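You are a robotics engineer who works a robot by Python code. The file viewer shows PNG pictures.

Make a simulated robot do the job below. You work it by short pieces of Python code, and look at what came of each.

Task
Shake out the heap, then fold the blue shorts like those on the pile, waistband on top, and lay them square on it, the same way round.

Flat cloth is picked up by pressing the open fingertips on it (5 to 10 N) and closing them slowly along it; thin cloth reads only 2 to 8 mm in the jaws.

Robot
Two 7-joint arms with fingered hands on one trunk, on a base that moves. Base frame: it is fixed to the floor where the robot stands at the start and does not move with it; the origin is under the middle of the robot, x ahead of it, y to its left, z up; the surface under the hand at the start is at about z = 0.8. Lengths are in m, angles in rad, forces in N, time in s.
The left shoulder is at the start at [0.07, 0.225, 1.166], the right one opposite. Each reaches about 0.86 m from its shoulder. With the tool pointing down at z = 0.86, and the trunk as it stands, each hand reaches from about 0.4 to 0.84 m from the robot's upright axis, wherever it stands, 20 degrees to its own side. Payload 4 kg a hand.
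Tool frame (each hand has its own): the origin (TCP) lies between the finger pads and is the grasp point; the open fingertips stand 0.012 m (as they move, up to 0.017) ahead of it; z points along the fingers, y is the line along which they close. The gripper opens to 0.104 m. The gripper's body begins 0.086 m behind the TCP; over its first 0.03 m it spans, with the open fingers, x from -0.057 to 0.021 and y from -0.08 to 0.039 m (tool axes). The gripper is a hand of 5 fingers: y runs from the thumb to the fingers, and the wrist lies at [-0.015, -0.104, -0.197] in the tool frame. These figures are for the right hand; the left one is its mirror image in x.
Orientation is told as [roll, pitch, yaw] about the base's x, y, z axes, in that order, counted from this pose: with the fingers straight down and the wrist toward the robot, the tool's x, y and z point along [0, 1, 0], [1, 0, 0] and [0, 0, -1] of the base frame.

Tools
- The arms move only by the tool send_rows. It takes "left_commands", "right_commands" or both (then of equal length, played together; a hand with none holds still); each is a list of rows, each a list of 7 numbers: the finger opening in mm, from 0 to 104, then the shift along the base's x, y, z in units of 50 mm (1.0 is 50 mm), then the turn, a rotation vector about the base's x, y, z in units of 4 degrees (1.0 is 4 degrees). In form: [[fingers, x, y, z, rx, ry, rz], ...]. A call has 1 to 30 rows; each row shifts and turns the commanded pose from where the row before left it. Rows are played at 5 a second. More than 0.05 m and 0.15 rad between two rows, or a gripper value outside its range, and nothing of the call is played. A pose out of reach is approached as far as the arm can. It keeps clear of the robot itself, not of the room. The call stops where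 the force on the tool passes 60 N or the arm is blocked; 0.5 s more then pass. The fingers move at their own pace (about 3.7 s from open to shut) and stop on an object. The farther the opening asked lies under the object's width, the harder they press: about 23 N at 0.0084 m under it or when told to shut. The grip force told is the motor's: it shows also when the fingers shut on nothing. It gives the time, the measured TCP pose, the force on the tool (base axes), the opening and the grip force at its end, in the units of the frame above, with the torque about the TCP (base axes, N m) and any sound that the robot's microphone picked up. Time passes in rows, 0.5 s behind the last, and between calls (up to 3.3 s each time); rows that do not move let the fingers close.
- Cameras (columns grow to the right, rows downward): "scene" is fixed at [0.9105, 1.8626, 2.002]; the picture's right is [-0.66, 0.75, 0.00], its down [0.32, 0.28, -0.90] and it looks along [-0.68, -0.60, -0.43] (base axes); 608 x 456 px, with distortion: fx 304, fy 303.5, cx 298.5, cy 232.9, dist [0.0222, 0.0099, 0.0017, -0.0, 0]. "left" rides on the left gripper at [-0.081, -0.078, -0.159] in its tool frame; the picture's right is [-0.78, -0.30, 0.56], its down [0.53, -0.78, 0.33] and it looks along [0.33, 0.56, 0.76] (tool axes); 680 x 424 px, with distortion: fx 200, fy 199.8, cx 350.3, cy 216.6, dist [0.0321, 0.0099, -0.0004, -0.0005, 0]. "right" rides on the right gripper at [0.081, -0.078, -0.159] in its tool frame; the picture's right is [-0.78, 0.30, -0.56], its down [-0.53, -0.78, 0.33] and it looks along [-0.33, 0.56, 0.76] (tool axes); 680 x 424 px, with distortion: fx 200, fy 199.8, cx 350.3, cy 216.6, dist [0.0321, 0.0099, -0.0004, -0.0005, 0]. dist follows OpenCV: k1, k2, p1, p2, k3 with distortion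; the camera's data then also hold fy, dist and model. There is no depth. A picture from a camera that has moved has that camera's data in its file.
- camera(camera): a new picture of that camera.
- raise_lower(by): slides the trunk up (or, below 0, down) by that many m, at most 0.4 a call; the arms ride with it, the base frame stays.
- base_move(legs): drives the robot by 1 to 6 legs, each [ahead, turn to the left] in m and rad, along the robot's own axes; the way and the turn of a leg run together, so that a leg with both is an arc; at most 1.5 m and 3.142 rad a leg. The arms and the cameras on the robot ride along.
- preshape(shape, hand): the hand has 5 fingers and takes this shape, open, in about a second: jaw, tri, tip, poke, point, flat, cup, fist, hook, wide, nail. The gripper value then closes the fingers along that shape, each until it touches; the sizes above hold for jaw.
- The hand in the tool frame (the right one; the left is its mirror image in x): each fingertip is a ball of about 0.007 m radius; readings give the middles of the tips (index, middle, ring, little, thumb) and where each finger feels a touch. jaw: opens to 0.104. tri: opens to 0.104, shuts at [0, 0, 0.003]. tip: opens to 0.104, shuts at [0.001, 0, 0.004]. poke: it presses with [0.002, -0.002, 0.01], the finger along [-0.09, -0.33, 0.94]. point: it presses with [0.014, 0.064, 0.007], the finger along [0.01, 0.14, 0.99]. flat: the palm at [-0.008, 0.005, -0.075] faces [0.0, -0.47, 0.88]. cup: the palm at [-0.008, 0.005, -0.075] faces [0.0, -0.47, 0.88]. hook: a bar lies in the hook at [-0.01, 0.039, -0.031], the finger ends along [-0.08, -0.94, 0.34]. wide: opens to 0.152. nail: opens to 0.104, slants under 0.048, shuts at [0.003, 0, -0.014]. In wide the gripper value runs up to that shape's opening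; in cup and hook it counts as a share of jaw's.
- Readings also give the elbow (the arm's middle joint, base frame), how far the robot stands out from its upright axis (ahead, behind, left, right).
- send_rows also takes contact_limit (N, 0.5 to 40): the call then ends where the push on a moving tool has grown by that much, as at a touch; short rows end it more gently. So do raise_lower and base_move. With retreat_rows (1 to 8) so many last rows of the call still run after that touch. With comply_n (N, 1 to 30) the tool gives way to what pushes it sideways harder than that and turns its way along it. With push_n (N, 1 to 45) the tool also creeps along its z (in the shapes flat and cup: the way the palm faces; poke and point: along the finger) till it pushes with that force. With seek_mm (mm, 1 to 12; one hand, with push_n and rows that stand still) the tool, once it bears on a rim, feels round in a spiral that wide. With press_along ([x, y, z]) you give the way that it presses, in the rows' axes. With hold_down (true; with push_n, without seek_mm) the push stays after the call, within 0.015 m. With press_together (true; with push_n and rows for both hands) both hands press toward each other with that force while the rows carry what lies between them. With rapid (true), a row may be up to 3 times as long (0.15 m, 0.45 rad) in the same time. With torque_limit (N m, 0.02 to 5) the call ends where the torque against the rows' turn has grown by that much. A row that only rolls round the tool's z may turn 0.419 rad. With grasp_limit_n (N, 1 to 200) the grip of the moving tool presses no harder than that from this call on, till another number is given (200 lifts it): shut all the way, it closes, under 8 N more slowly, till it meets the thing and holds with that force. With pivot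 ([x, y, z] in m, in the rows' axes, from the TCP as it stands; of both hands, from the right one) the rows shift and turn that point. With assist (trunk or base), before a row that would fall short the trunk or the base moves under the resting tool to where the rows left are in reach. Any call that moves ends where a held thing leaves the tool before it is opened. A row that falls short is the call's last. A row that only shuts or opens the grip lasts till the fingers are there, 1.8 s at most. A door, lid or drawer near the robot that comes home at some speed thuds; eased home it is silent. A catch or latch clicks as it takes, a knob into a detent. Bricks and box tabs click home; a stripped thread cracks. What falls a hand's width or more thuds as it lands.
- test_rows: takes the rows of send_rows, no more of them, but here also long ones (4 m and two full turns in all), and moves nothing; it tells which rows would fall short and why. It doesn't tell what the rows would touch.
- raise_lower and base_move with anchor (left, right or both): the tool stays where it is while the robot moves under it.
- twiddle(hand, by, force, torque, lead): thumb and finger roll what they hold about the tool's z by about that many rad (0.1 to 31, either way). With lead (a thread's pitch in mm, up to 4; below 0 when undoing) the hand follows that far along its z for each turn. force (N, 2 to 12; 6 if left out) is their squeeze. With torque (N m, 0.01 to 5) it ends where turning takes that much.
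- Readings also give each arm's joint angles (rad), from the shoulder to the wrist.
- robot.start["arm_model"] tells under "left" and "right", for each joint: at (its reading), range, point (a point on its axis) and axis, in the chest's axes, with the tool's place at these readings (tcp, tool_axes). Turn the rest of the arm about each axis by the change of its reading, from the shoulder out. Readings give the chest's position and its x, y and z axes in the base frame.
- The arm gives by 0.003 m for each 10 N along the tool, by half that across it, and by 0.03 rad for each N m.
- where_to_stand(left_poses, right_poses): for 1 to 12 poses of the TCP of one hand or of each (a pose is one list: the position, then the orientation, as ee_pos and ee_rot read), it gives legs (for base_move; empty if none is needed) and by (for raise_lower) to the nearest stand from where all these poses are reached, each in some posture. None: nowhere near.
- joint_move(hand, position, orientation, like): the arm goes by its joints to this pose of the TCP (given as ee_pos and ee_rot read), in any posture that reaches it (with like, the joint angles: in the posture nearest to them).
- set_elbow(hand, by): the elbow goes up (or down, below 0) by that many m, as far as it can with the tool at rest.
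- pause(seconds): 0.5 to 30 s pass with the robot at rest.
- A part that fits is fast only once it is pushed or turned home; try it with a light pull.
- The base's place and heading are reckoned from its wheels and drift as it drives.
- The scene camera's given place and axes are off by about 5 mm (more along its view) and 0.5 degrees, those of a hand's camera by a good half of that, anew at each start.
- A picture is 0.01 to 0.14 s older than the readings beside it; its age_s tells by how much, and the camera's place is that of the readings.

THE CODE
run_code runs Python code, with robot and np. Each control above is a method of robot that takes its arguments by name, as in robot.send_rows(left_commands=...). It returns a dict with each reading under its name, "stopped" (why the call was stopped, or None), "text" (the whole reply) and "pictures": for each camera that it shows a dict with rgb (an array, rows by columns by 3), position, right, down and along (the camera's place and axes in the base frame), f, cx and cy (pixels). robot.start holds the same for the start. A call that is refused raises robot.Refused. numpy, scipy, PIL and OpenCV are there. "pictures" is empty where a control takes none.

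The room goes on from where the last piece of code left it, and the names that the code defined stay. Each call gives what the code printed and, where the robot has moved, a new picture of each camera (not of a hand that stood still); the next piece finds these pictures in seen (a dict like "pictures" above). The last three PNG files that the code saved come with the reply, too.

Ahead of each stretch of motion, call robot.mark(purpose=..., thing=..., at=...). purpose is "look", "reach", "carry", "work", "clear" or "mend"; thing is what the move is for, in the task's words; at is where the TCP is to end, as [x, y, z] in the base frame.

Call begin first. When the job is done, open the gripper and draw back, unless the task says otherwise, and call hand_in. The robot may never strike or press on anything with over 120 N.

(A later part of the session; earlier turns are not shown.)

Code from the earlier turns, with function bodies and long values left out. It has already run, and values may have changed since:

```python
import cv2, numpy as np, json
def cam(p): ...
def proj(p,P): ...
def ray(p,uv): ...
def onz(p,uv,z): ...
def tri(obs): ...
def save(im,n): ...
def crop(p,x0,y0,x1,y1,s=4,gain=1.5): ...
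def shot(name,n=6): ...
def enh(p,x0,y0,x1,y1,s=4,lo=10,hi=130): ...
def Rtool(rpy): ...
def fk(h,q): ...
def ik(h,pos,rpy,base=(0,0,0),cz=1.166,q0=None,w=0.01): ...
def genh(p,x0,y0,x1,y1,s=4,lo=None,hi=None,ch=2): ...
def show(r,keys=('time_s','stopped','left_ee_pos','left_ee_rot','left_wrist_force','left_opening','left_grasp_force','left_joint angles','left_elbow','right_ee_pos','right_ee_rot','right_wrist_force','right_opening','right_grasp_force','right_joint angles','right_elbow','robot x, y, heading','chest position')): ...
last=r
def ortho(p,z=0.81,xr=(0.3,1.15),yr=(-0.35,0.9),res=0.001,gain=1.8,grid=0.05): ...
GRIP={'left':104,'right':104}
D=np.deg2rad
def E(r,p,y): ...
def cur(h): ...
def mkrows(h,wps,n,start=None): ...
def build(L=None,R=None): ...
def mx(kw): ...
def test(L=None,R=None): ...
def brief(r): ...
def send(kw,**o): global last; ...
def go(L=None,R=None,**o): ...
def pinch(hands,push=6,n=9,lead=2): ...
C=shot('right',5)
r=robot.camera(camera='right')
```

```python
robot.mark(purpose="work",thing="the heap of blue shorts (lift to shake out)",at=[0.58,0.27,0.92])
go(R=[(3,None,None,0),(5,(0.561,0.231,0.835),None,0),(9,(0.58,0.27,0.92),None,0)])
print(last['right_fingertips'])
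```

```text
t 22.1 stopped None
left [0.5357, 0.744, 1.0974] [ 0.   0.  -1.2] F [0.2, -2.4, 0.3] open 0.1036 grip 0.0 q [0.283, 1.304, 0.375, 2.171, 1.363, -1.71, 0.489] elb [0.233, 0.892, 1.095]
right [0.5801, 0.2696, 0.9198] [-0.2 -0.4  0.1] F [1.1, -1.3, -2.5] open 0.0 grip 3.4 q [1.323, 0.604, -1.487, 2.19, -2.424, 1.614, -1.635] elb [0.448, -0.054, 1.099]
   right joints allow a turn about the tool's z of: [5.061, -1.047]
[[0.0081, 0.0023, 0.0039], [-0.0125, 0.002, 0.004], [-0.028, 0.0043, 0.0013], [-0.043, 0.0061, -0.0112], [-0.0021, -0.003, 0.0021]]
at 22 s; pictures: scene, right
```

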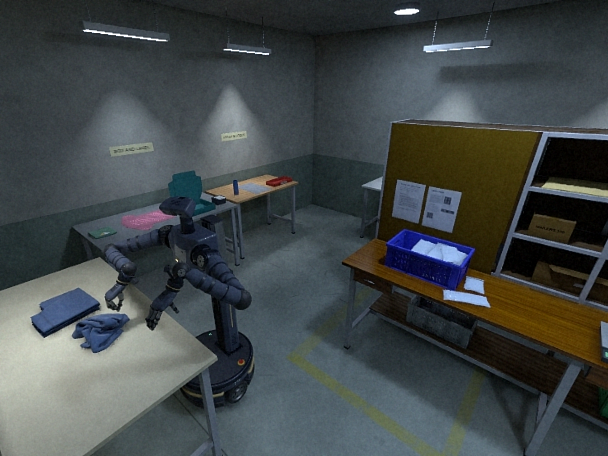

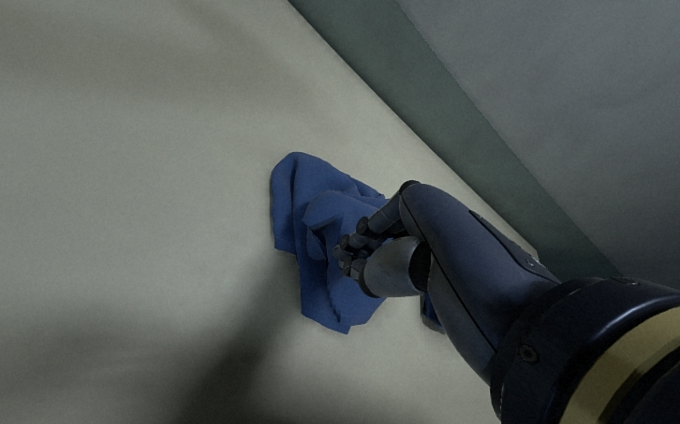

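```python
C=shot('right',8);save(enh(C,240,130,460,350,5,5,110),'a')
Cl=shot('left',8);save(enh(Cl,520,0,680,130,7,5,110),'b')
Cs=shot('scene',8);save(enh(Cs,50,280,150,365,11,5,130),'c')
```

```text
at 23 s; pictures: a.png, b.png, c.png
```

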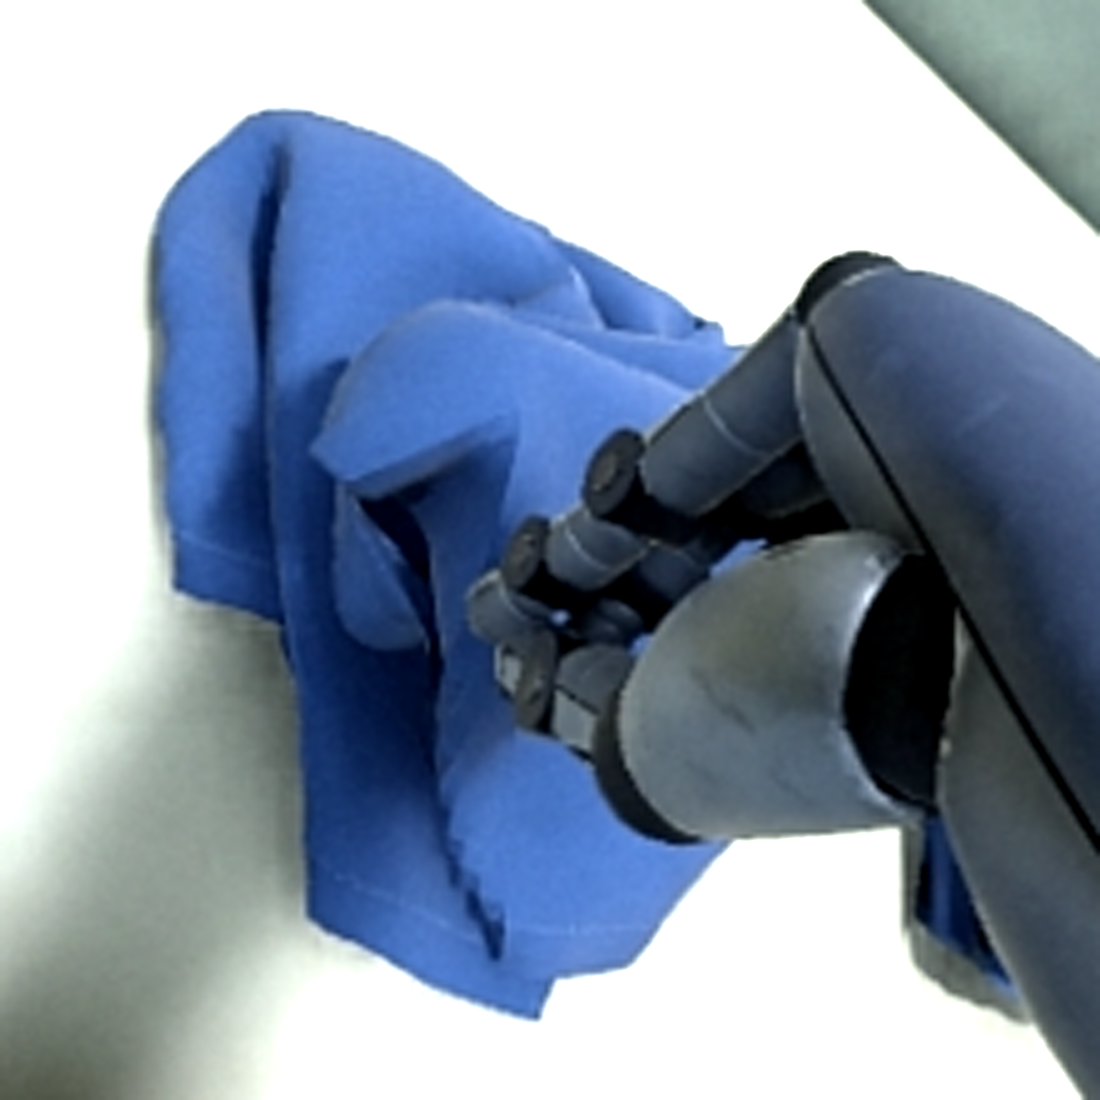

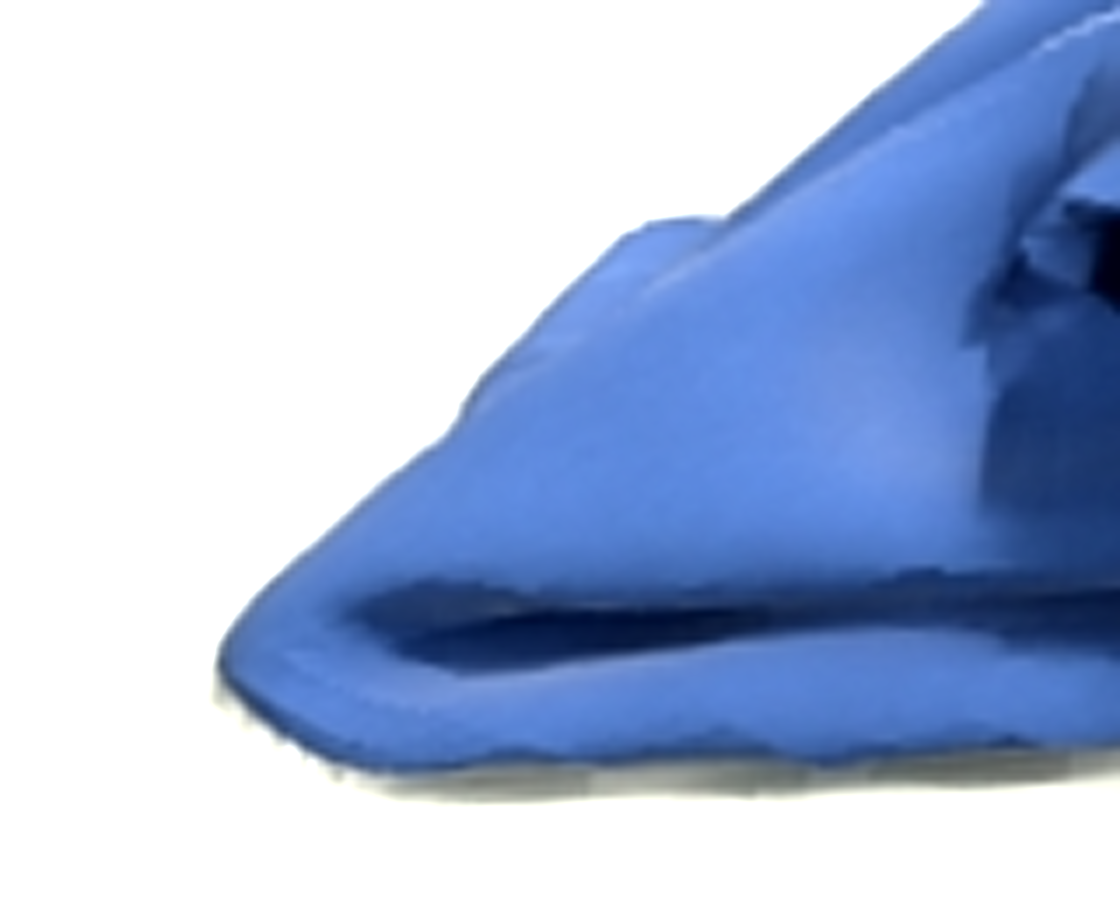

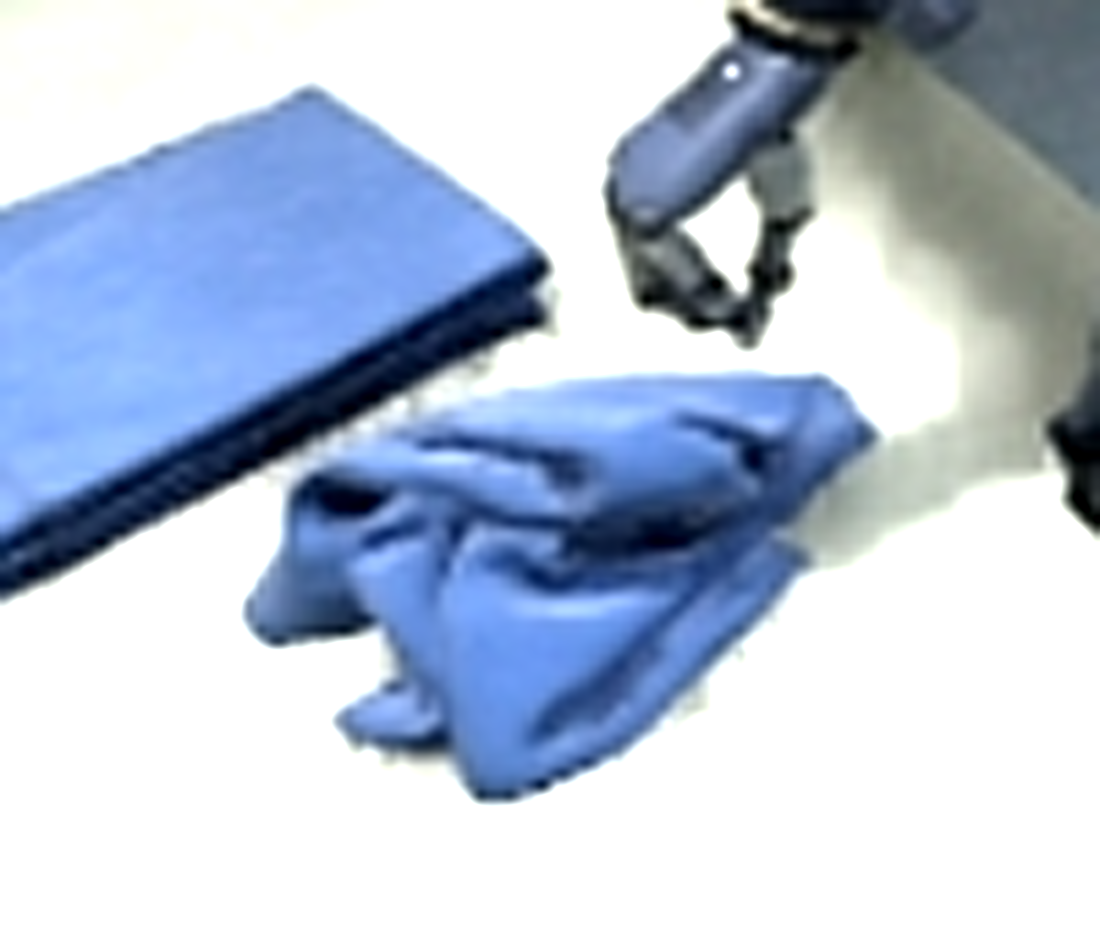

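```python
save(ortho(C,0.812,(0.45,0.85),(0.05,0.45),0.0005),'a')
print(onz(C,[(240+310/5,130+915/5),(240+540/5,130+1018/5),(240+630/5,130+965/5),(240+175/5,130+590/5)],0.812))
```

```text
[[0.5307 0.2482 0.812 ]
 [0.5306 0.1743 0.812 ]
 [0.5525 0.1486 0.812 ]
 [0.5862 0.3172 0.812 ]]
at 23 s; pictures: a.png
```

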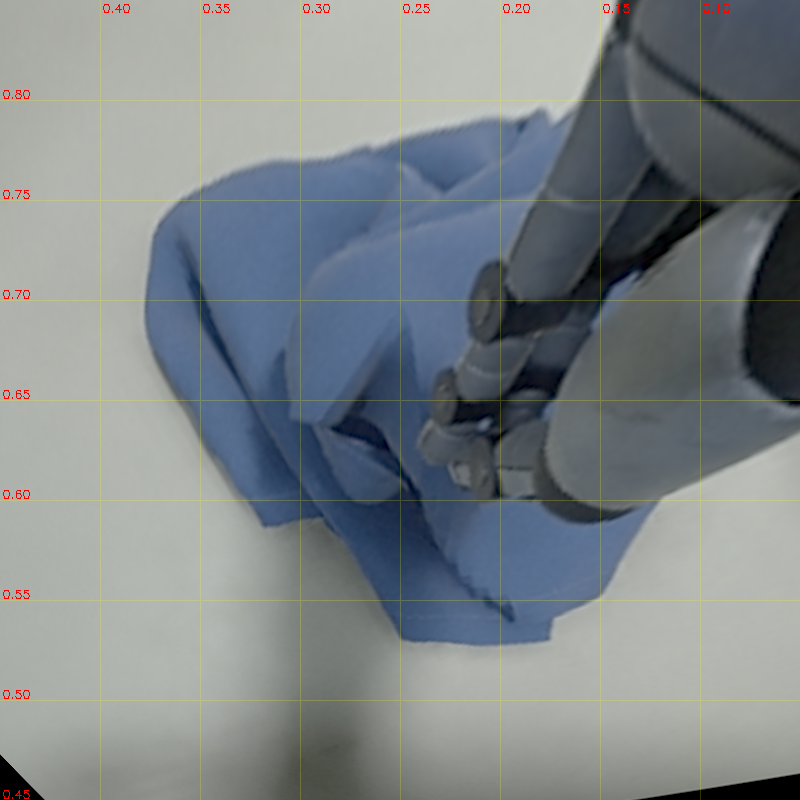

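```python
robot.mark(purpose="mend",thing="the heap of blue shorts (grip the hem anew)",at=[0.583,0.215,0.816])
go(R=[(5,(0.583,0.225,0.90),E(0,0,0),45),(9,(0.583,0.215,0.845),None,62)])
go(R=[(5,(0.583,0.215,0.805),E(0,0,0),None)],contact_limit=6)
pinch(['right'],push=7,n=12,lead=3)
print(last['right_fingertips'],last.get('right_mean force'))
C=shot('right',5);save(enh(C,250,130,480,350,5,5,120),'a')
```

```text
t 25.1 stopped None
left [0.5356, 0.7439, 1.0974] [ 0.   0.  -1.2] F [0.2, -2.4, 0.2] open 0.1036 grip 0.1 q [0.281, 1.304, 0.375, 2.171, 1.363, -1.71, 0.489] elb [0.233, 0.892, 1.095]
right [0.5831, 0.215, 0.8442] [ 0.1 -0.1  0.1] F [-0.3, -1.2, 2.8] open 0.0624 grip 0.1 q [1.182, 0.782, -1.578, 2.168, -2.604, 1.395, -1.677] elb [0.402, -0.1, 1.072]
   right joints allow a turn about the tool's z of: [5.061, -0.873]
t 27.3 stopped stopped in row 5 (right hand): the force on the tool changed by as much as was asked; the commanded pose now lies on the row's line, as far along as the tool got
left [0.5353, 0.7439, 1.0974] [ 0.   0.  -1.2] F [0.7, -1.8, 0.6] open 0.1036 grip 0.0 q [0.281, 1.304, 0.375, 2.171, 1.365, -1.71, 0.489] elb [0.233, 0.892, 1.095]
right [0.5839, 0.2163, 0.8197] [-0.3 -0.7  0.1] F [1.4, -1.2, 5.5] open 0.0637 grip 0.1 q [1.136, 0.764, -1.609, 2.131, -2.679, 1.365, -1.658] elb [0.4, -0.096, 1.06]
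   right joints allow a turn about the tool's z of: [5.236, -1.047]
   stopped in row 5 (right hand): the force on the tool changed by as much as was asked; the commanded pose now lies on the row's line, as far along as the tool got
t 33.1 stopped None
left [0.5351, 0.7438, 1.0976] [ 0.   0.  -1.2] F [0.5, -2.3, 0.7] open 0.1036 grip 0.0 q [0.281, 1.304, 0.375, 2.171, 1.363, -1.71, 0.489] elb [0.233, 0.892, 1.095]
right [0.5845, 0.2157, 0.8174] [-0.2 -0.5  0. ] F [3.1, -3.5, 7.7] open 0.0122 grip 22.7 q [1.133, 0.764, -1.609, 2.124, -2.679, 1.358, -1.66] elb [0.4, -0.096, 1.059]
   right joints allow a turn about the tool's z of: [5.236, -1.047]
[[0.0056, 0.0132, 0.0028], [-0.0102, 0.0145, 0.0031], [-0.0271, 0.0098, 0.0004], [-0.0418, 0.0111, -0.0123], [0.0019, -0.0008, -0.0012]] [2.68, -2.03, 6.36]
at 34 s; pictures: scene, right, a.png
```

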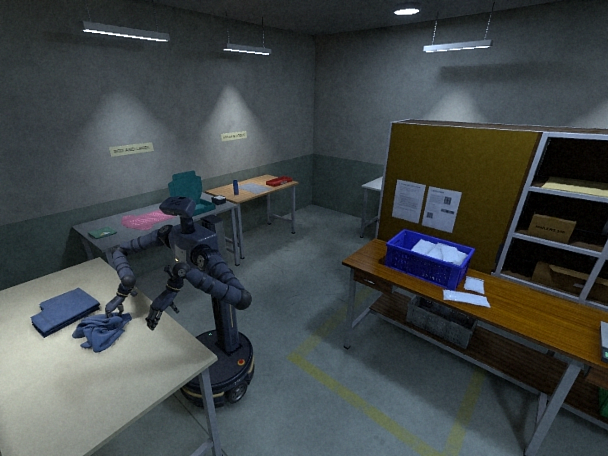

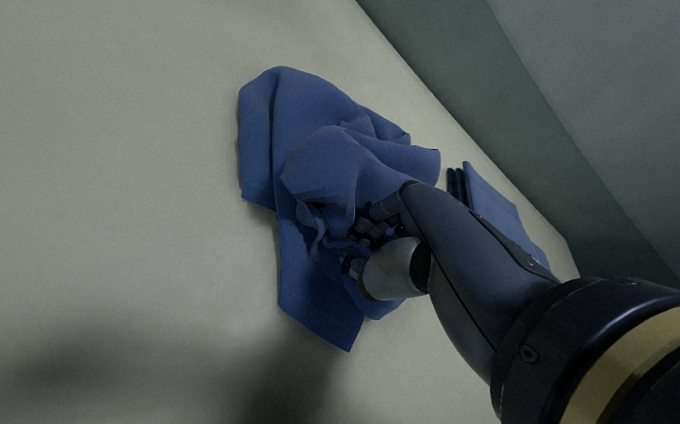

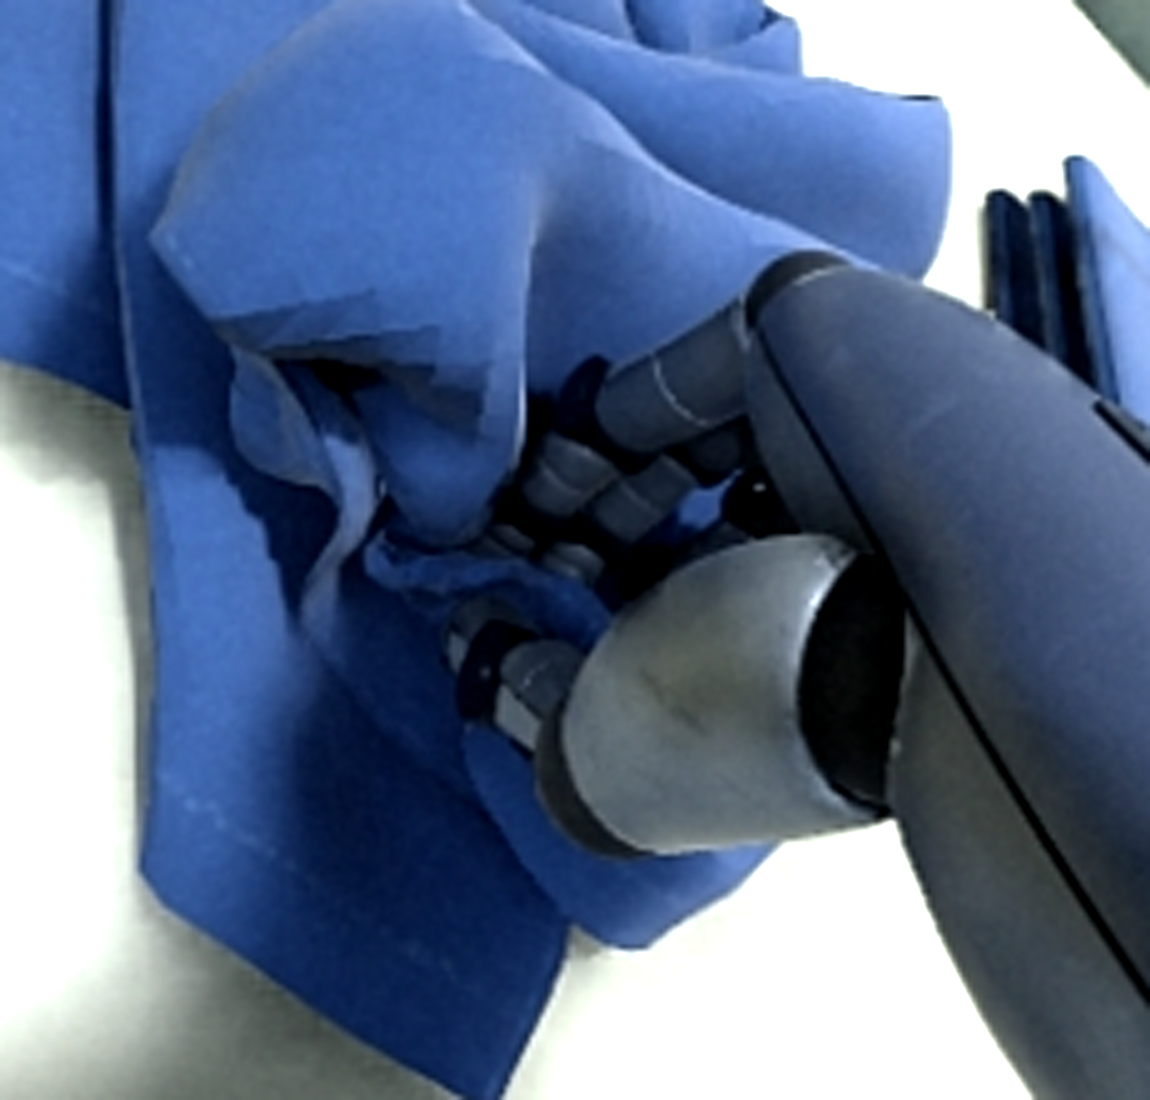

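```python
robot.mark(purpose="work",thing="the heap of blue shorts (lift to shake out)",at=[0.62,0.31,1.03])
go(R=[(3,(0.585,0.218,0.84),E(0,0,0),0),(11,(0.62,0.31,1.03),E(0,-10,8),0)])
print(last['right_fingertips'])
```

```text
t 36.6 stopped None
left [0.5358, 0.744, 1.0973] [ 0.   0.  -1.2] F [0.7, -2.2, 0.6] open 0.1036 grip 0.1 q [0.283, 1.304, 0.375, 2.171, 1.363, -1.71, 0.489] elb [0.233, 0.892, 1.095]
right [0.619, 0.3101, 1.027] [ 0.1 -9.3  7.8] F [-0.2, -0.5, -4.1] open 0.0083 grip 23.0 q [1.506, 0.517, -1.372, 2.119, -2.332, 1.597, -1.78] elb [0.47, -0.029, 1.151]
   right joints allow a turn about the tool's z of: [5.236, -0.873]
[[0.0058, 0.0125, 0.004], [-0.0122, 0.0134, 0.0046], [-0.0272, 0.0077, 0.0013], [-0.042, 0.0101, -0.0115], [0.0019, -0.0008, -0.0012]]
at 37 s; pictures: scene, right
```

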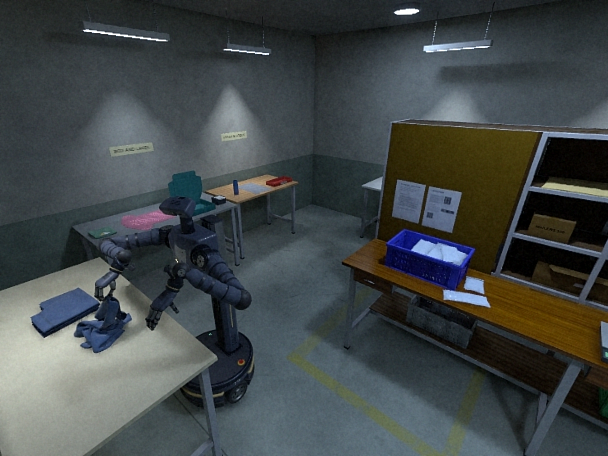

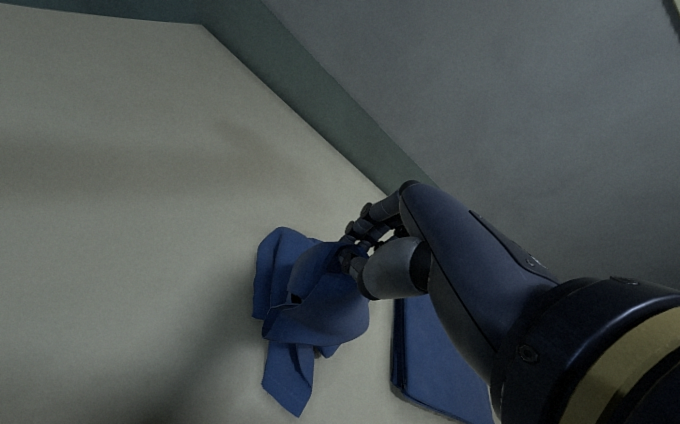

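```python
Rw=[(7,(0.66,0.37,1.25),E(0,-25,17),0),(15,(0.69,0.42,1.50),E(0,-45,25),0)]
Lw=[(15,(0.57,0.66,1.03),E(0,-40,-50),80)]
test(Lw,Rw)
q=last['left_joint angles']
for a in np.linspace(0.2,1,5):
    q,e=ik('left',np.array([0.535,0.744,1.097])*(1-a)+a*np.array([0.57,0.66,1.03]),D([0,-40*a,-50*a]),(0.111,0.35,-0.02),q0=q);print(q,e,fk('left',q)[2][3])
```

```text
{'left_commands': (np.float64(0.01), np.float64(0.073)), 'right_commands': (np.float64(0.04), np.float64(0.047))}
every row is in reach
left fingertips at the last pose, as now bent (base frame): [[0.595, 0.62, 1.065], [0.609, 0.63, 1.065], [0.621, 0.643, 1.069], [0.623, 0.663, 1.082], [0.541, 0.693, 0.991]]
right fingertips at the last pose, as now bent (base frame): [[0.698, 0.43, 1.506], [0.705, 0.414, 1.506], [0.707, 0.398, 1.504], [0.706, 0.381, 1.515], [0.687, 0.421, 1.499]]
[ 0.185   1.1259  0.507   2.2405  1.3022 -1.6493  0.3115] 3.1261891955741622e-06 [ 0.1115  0.5269 -0.1275]
[ 0.1127  0.96    0.5938  2.2611  1.3208 -1.5543  0.0807] 2.5016365668893064e-06 [ 0.1065  0.5016 -0.1769]
[ 0.0734  0.8114  0.6334  2.2324  1.4049 -1.4662 -0.1721] 2.236029428027524e-06 [ 0.1019  0.4724 -0.2166]
[ 0.0714  0.6841  0.6337  2.1559  1.5363 -1.4229 -0.4309] 2.135729539941324e-06 [ 0.1036  0.4426 -0.2463]
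[ 0.104   0.5797  0.606   2.0378  1.685  -1.4412 -0.6702] 2.040409599194174e-06 [ 0.1142  0.4152 -0.2665]
at 38 s; pictures: scene
```

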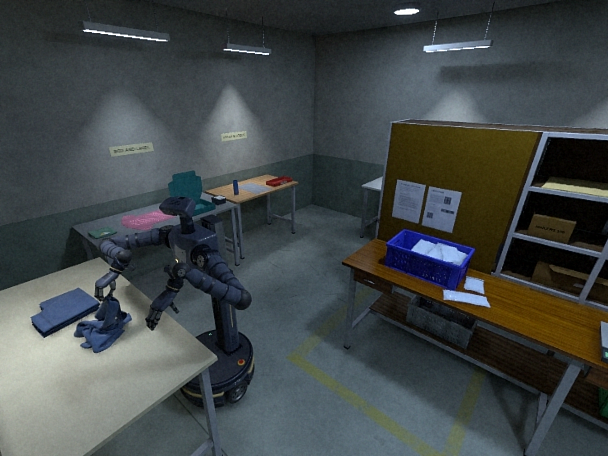

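```python
robot.mark(purpose="work",thing="the heap of blue shorts (lift to shake out)",at=[0.69,0.42,1.50])
go(Lw,Rw)
```

```text
t 41.0 stopped None
left [0.5703, 0.6597, 1.0302] [  0.  -40.  -50.1] F [-0.7, 0.0, 0.7] open 0.0812 grip 0.1 q [0.099, 0.578, 0.613, 2.04, 1.688, -1.443, -0.672] elb [0.234, 0.762, 0.9]
right [0.6898, 0.4199, 1.4996] [  0.  -45.   25.1] F [0.7, -1.9, -6.0] open 0.0083 grip 23.1 q [2.145, 0.122, -1.014, 1.21, -2.166, 1.234, -2.424] elb [0.447, 0.094, 1.355]
   left joints allow a turn about the tool's z of: [2.793, -2.967]
   right joints allow a turn about the tool's z of: [1.047, -0.349]
at 41 s; pictures: scene, right, left
```

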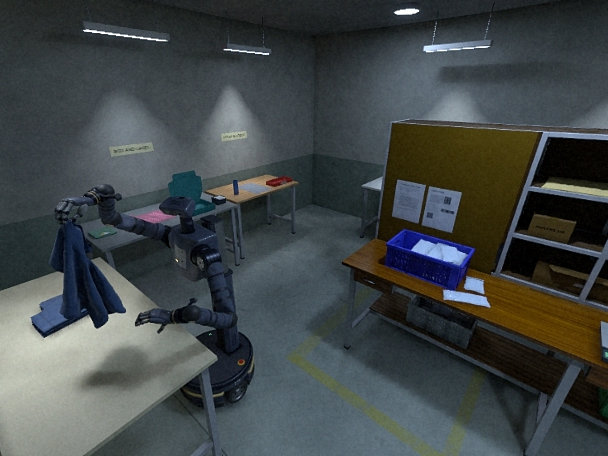

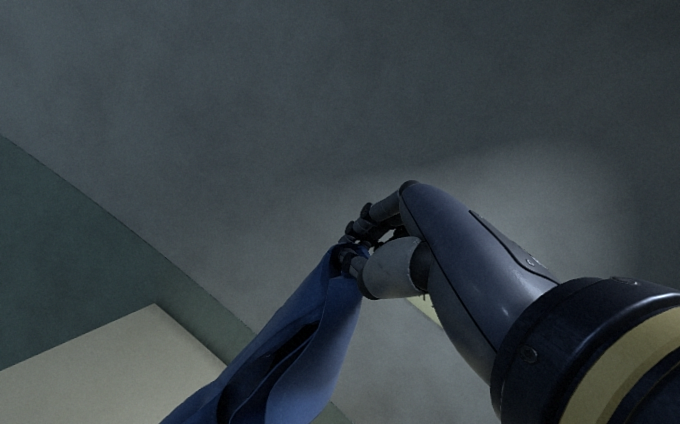

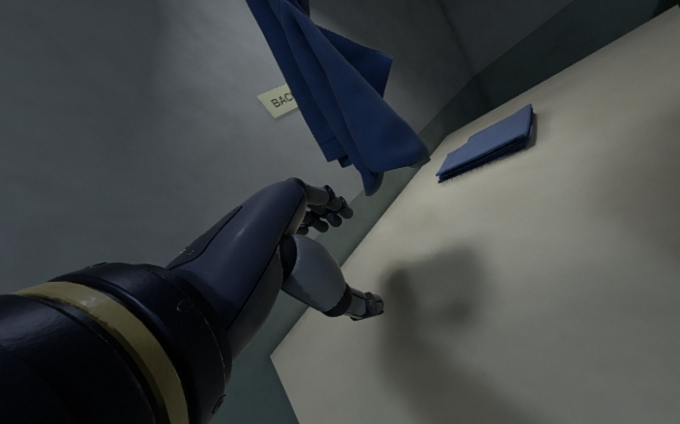

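```python
def view(p,tgt,fov=50,W=1000,H=1200,lo=3,hi=90,up=(0,0,1)):
    """upright virtual view from the camera's own place; returns image and a pixel->original pixel mapper"""
    c=np.array(p['position']);a=np.array(tgt)-c;a/=np.linalg.norm(a);r=np.cross(a,up);r/=np.linalg.norm(r);d=np.cross(a,r)
    f=H/2/np.tan(D(fov/2))
    def m(uv):
        uv=np.asarray(uv,float).reshape(-1,2)
        return proj(p,c+a+np.outer((uv[:,0]-W/2)/f,r)+np.outer((uv[:,1]-H/2)/f,d))
    U,V=np.meshgrid(np.arange(W),np.arange(H));uv=m(np.c_[U.ravel(),V.ravel()]).reshape(H,W,2).astype(np.float32)
    im=cv2.remap(p['rgb'].astype(np.float32),uv[...,0],uv[...,1],cv2.INTER_CUBIC)
    return (np.clip((im-lo)/(hi-lo),0,1)**0.8*255).astype(np.uint8),m
Cl=shot('left',14);Cs=shot('scene',14)
im,ml=view(Cl,(0.69,0.42,1.15),75);save(im,'a')
im,ms=view(Cs,(0.69,0.42,1.2),26);save(im,'b')
```

```text
at 54 s; pictures: a.png, b.png
```

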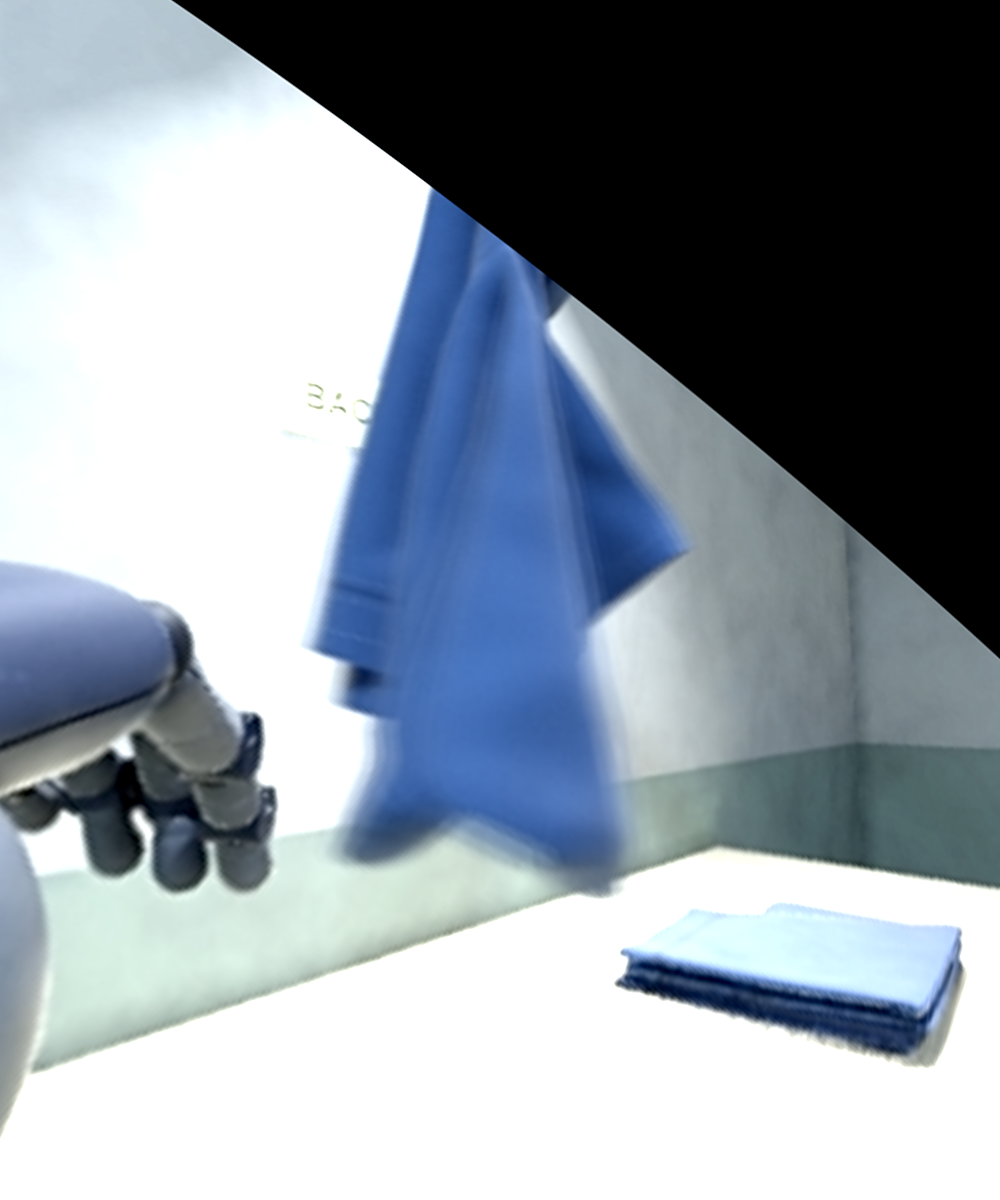

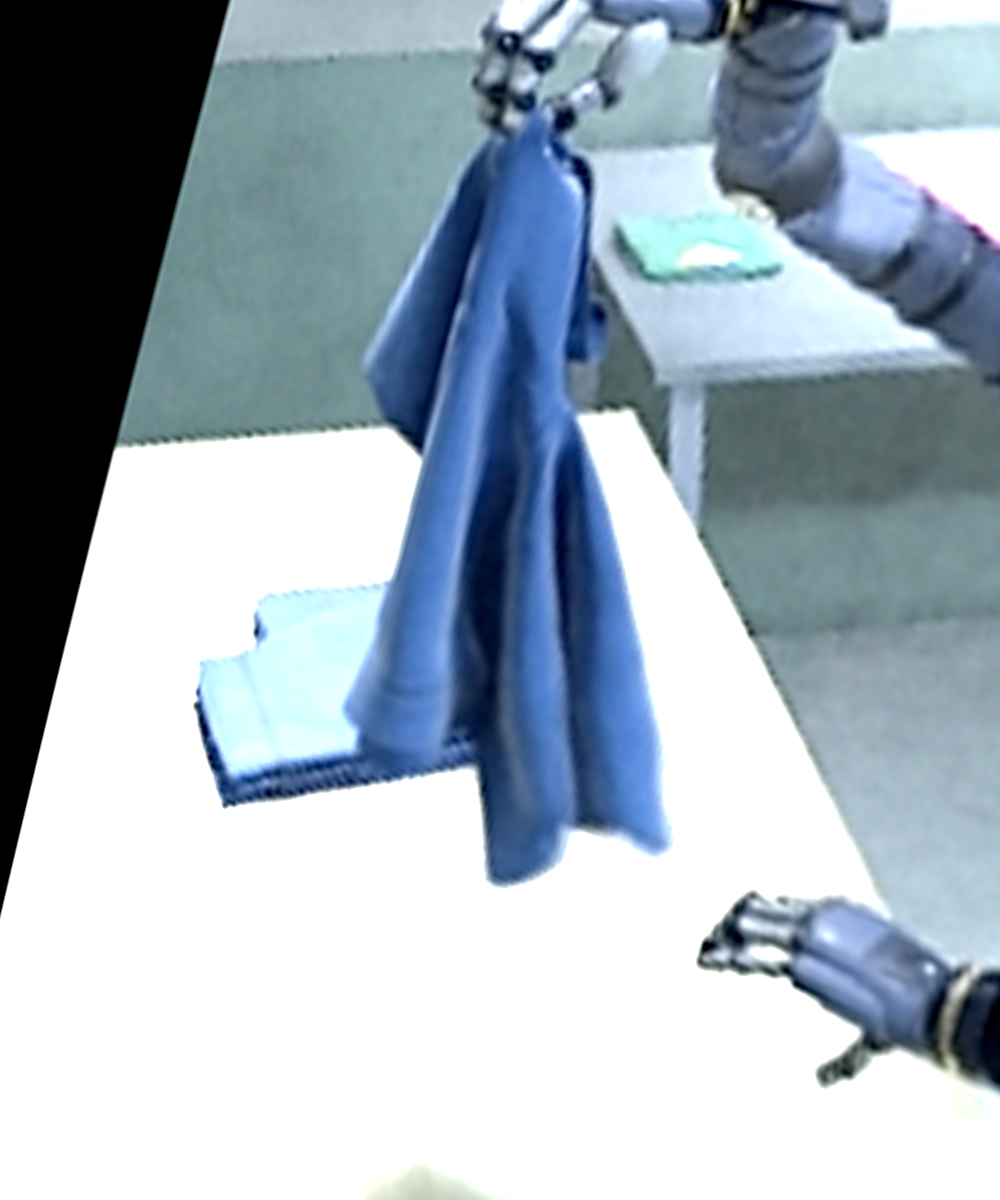

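```python
Cl=shot('left',12);Cs=shot('scene',12);Cr=shot('right',6)
im,ml=view(Cl,(0.69,0.42,1.15),60,hi=75);save(im,'a')
im,ms=view(Cs,(0.69,0.42,1.2),24,hi=100);save(im,'b')
save(enh(Cr,140,200,420,424,4,3,80),'c')
```

```text
at 55 s; pictures: a.png, b.png, c.png
```

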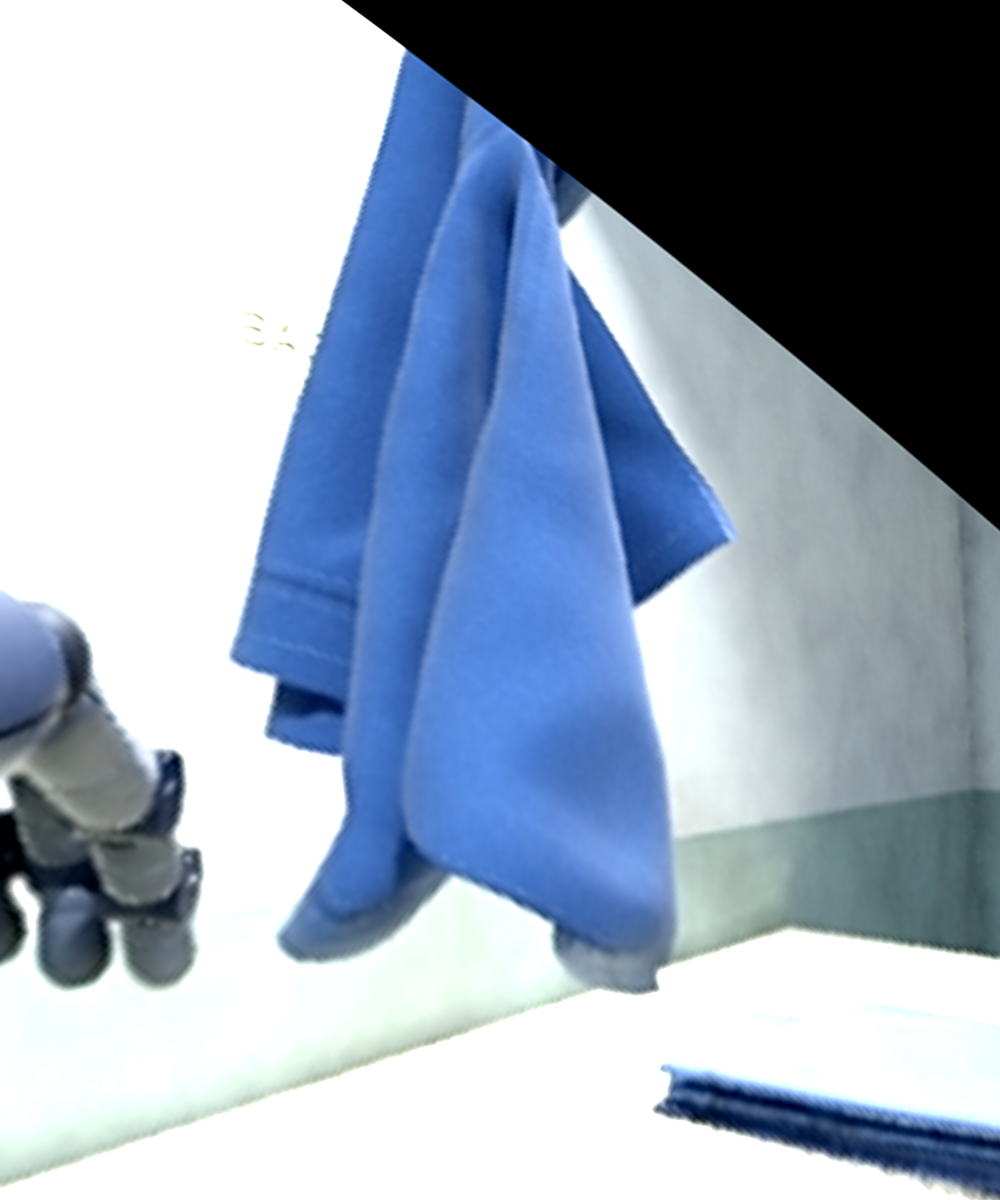

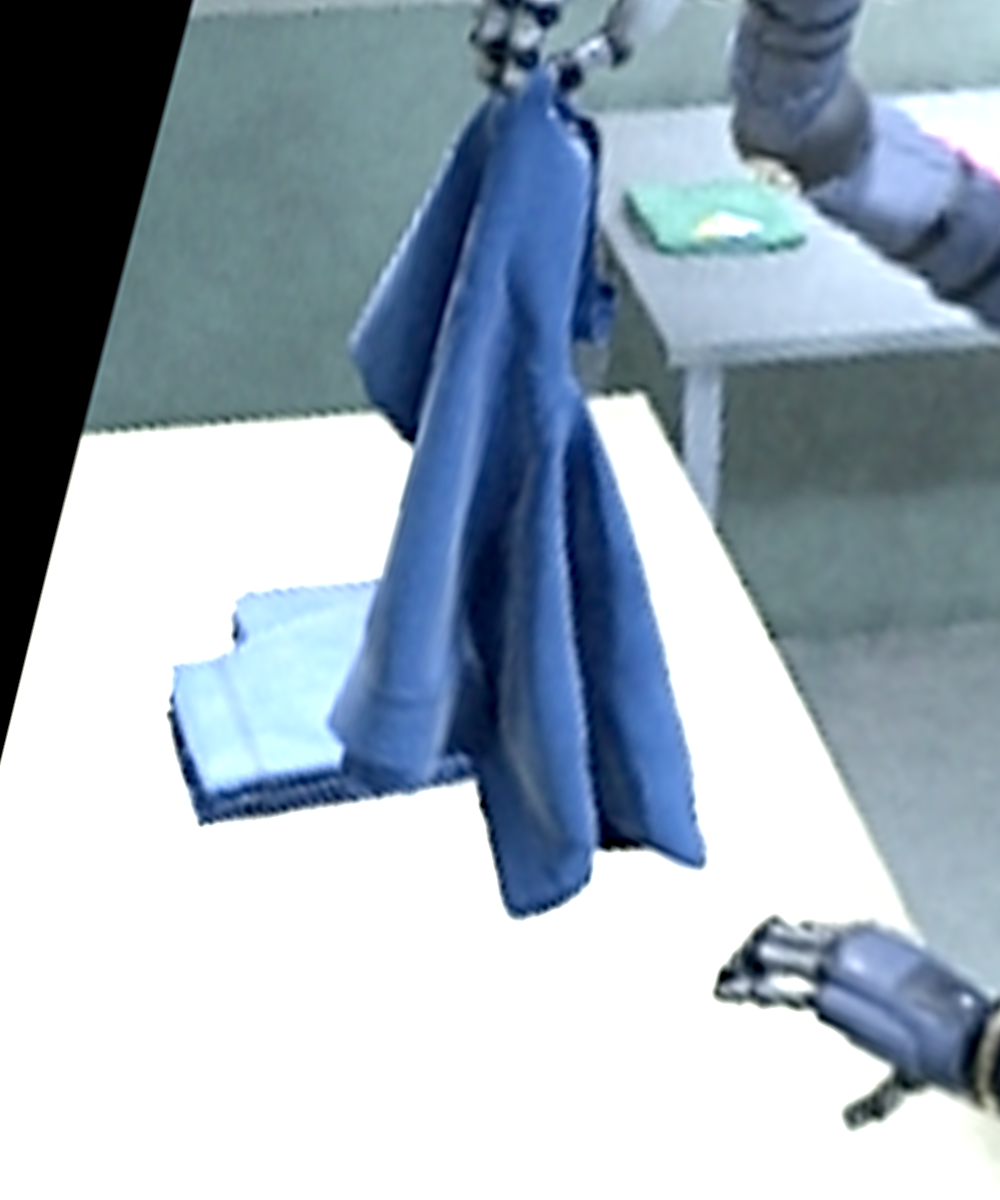

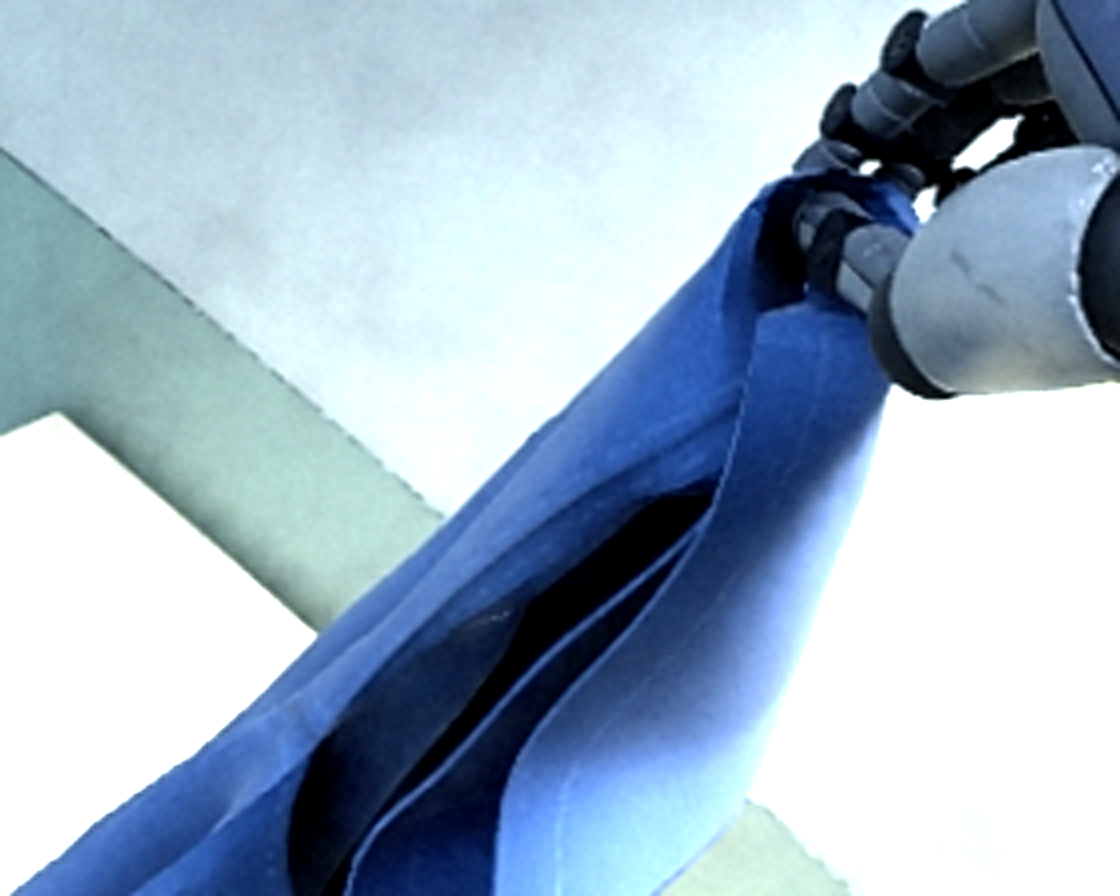

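```python
def T2(a,b): return tri([(Cl,ml(a)[0]),(Cs,ms(b)[0])])
print('tcp in scene',proj(Cs,last['right_ee_pos']),ms((535,72)), 'left tcp',proj(Cs,last['left_ee_pos']),ms((780,1050)))
for n,a,b in [('wb upper',(232,657),(380,782)),('wb upper2',(232,657),(345,775)),('wb lower',(268,735),(330,722)),('low1',(285,950),(512,915)),('low2',(655,988),(703,865)),('low2b',(670,950),(703,865)),('mid',(415,840),(590,880)),('side',(737,540),(352,348)),('side',(737,540),(612,330))]:
    print(n,T2(a,b))
im,ml2=view(Cl,(0.69,0.42,1.05),32,W=1400,H=1000,hi=70);save(im,'a')
```

```text
tcp in scene [[ 63.5374 226.8138]] [[ 67.4634 220.4113]] left tcp [[146.7224 329.1994]] [[146.1978 327.8992]]
wb upper (array([0.7711, 0.4933, 1.1268]), [np.float64(0.00016418166903394533), np.float64(0.00016418166903404074)])
wb upper2 (array([0.7899, 0.4818, 1.1273]), [np.float64(0.0008232969704958891), np.float64(0.0008232969704961114)])
wb lower (array([0.8004, 0.439 , 1.1124]), [np.float64(0.022094067209430884), np.float64(0.022094067209430926)])
low1 (array([0.6977, 0.5125, 1.0306]), [np.float64(0.007219349310975649), np.float64(0.00721934931097552)])
low2 (array([0.5752, 0.4754, 1.0305]), [np.float64(0.005835193147602389), np.float64(0.00583519314760221)])
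low2b (array([0.5739, 0.475 , 1.0365]), [np.float64(0.0003498852546473946), np.float64(0.0003498852546472619)])
mid (array([0.6487, 0.5078, 1.0606]), [np.float64(0.003977285236413945), np.float64(0.0039772852364138205)])
side (array([0.7487, 0.1126, 1.2264]), [np.float64(0.006907386413100099), np.float64(0.006907386413099929)])
side (array([0.6295, 0.2499, 1.2403]), [np.float64(0.06343202049198632), np.float64(0.06343202049198624)])
at 55 s; pictures: a.png
```

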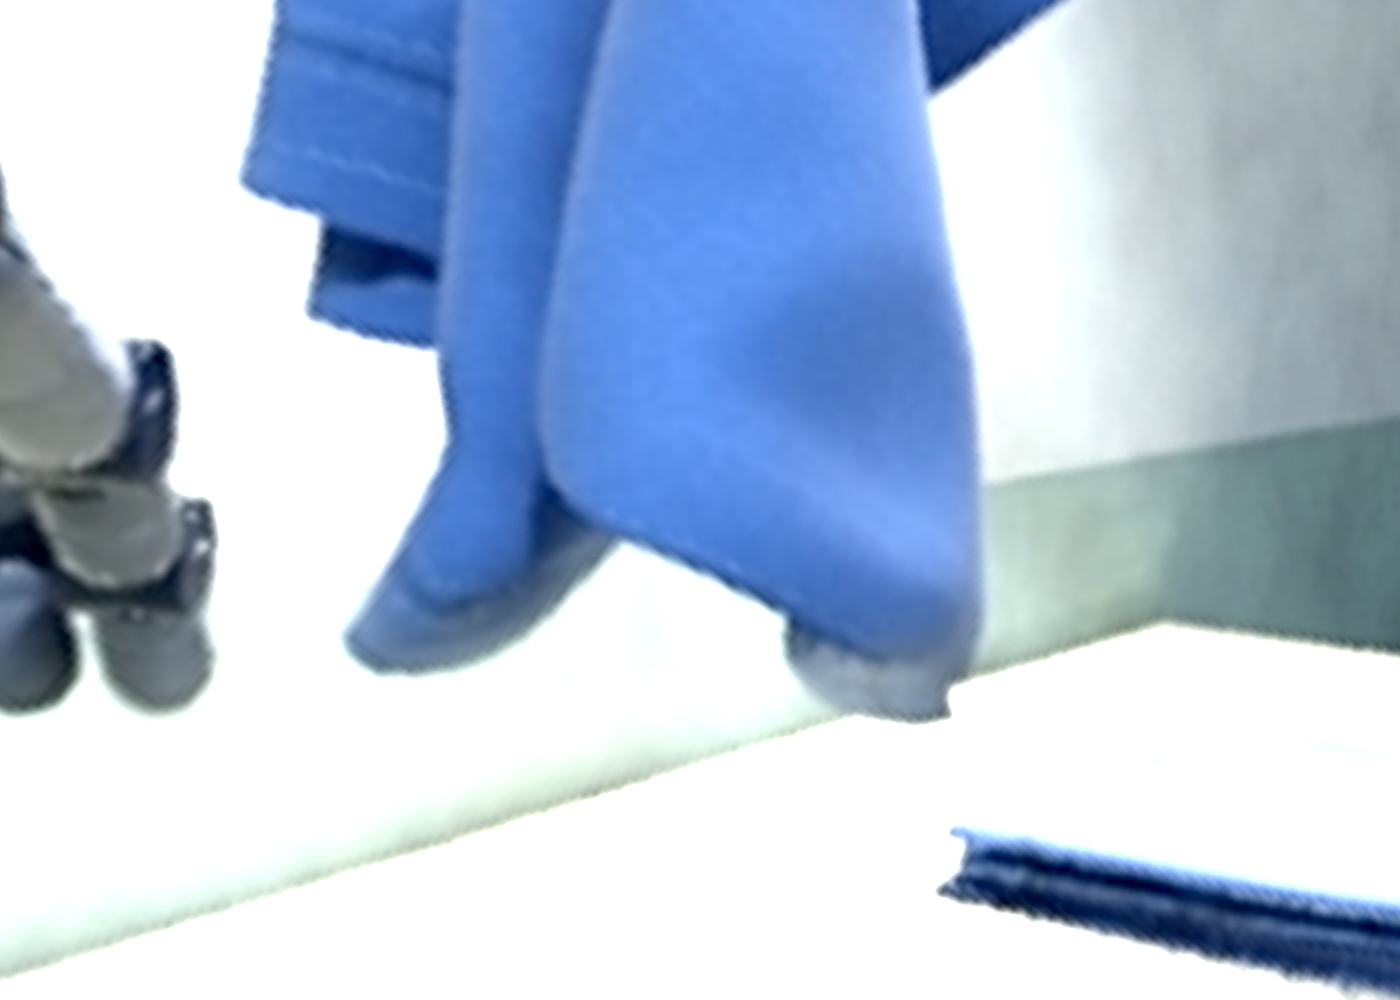

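```python
Rw=[(16,(0.60,0.38,1.50),E(0,-45,95),0)]
test(None,Rw)
```

```text
{'right_commands': (np.float64(0.008), np.float64(0.076))}
right hand would fall short: row 8, 9, 10, 11, 12, 13, 14, 15, 16 (row 8: joint 7 at its end (1 is at the shoulder); short by 0.004 m and 0.035 rad; another posture of the arm reaches the last pose; with assist the robot looks for a place from which the rows are in reach)
right fingertips at the last pose, as now bent (base frame): [[0.592, 0.391, 1.506], [0.61, 0.393, 1.506], [0.626, 0.388, 1.504], [0.641, 0.382, 1.515], [0.597, 0.379, 1.5]]
at 55 s; pictures: scene
```

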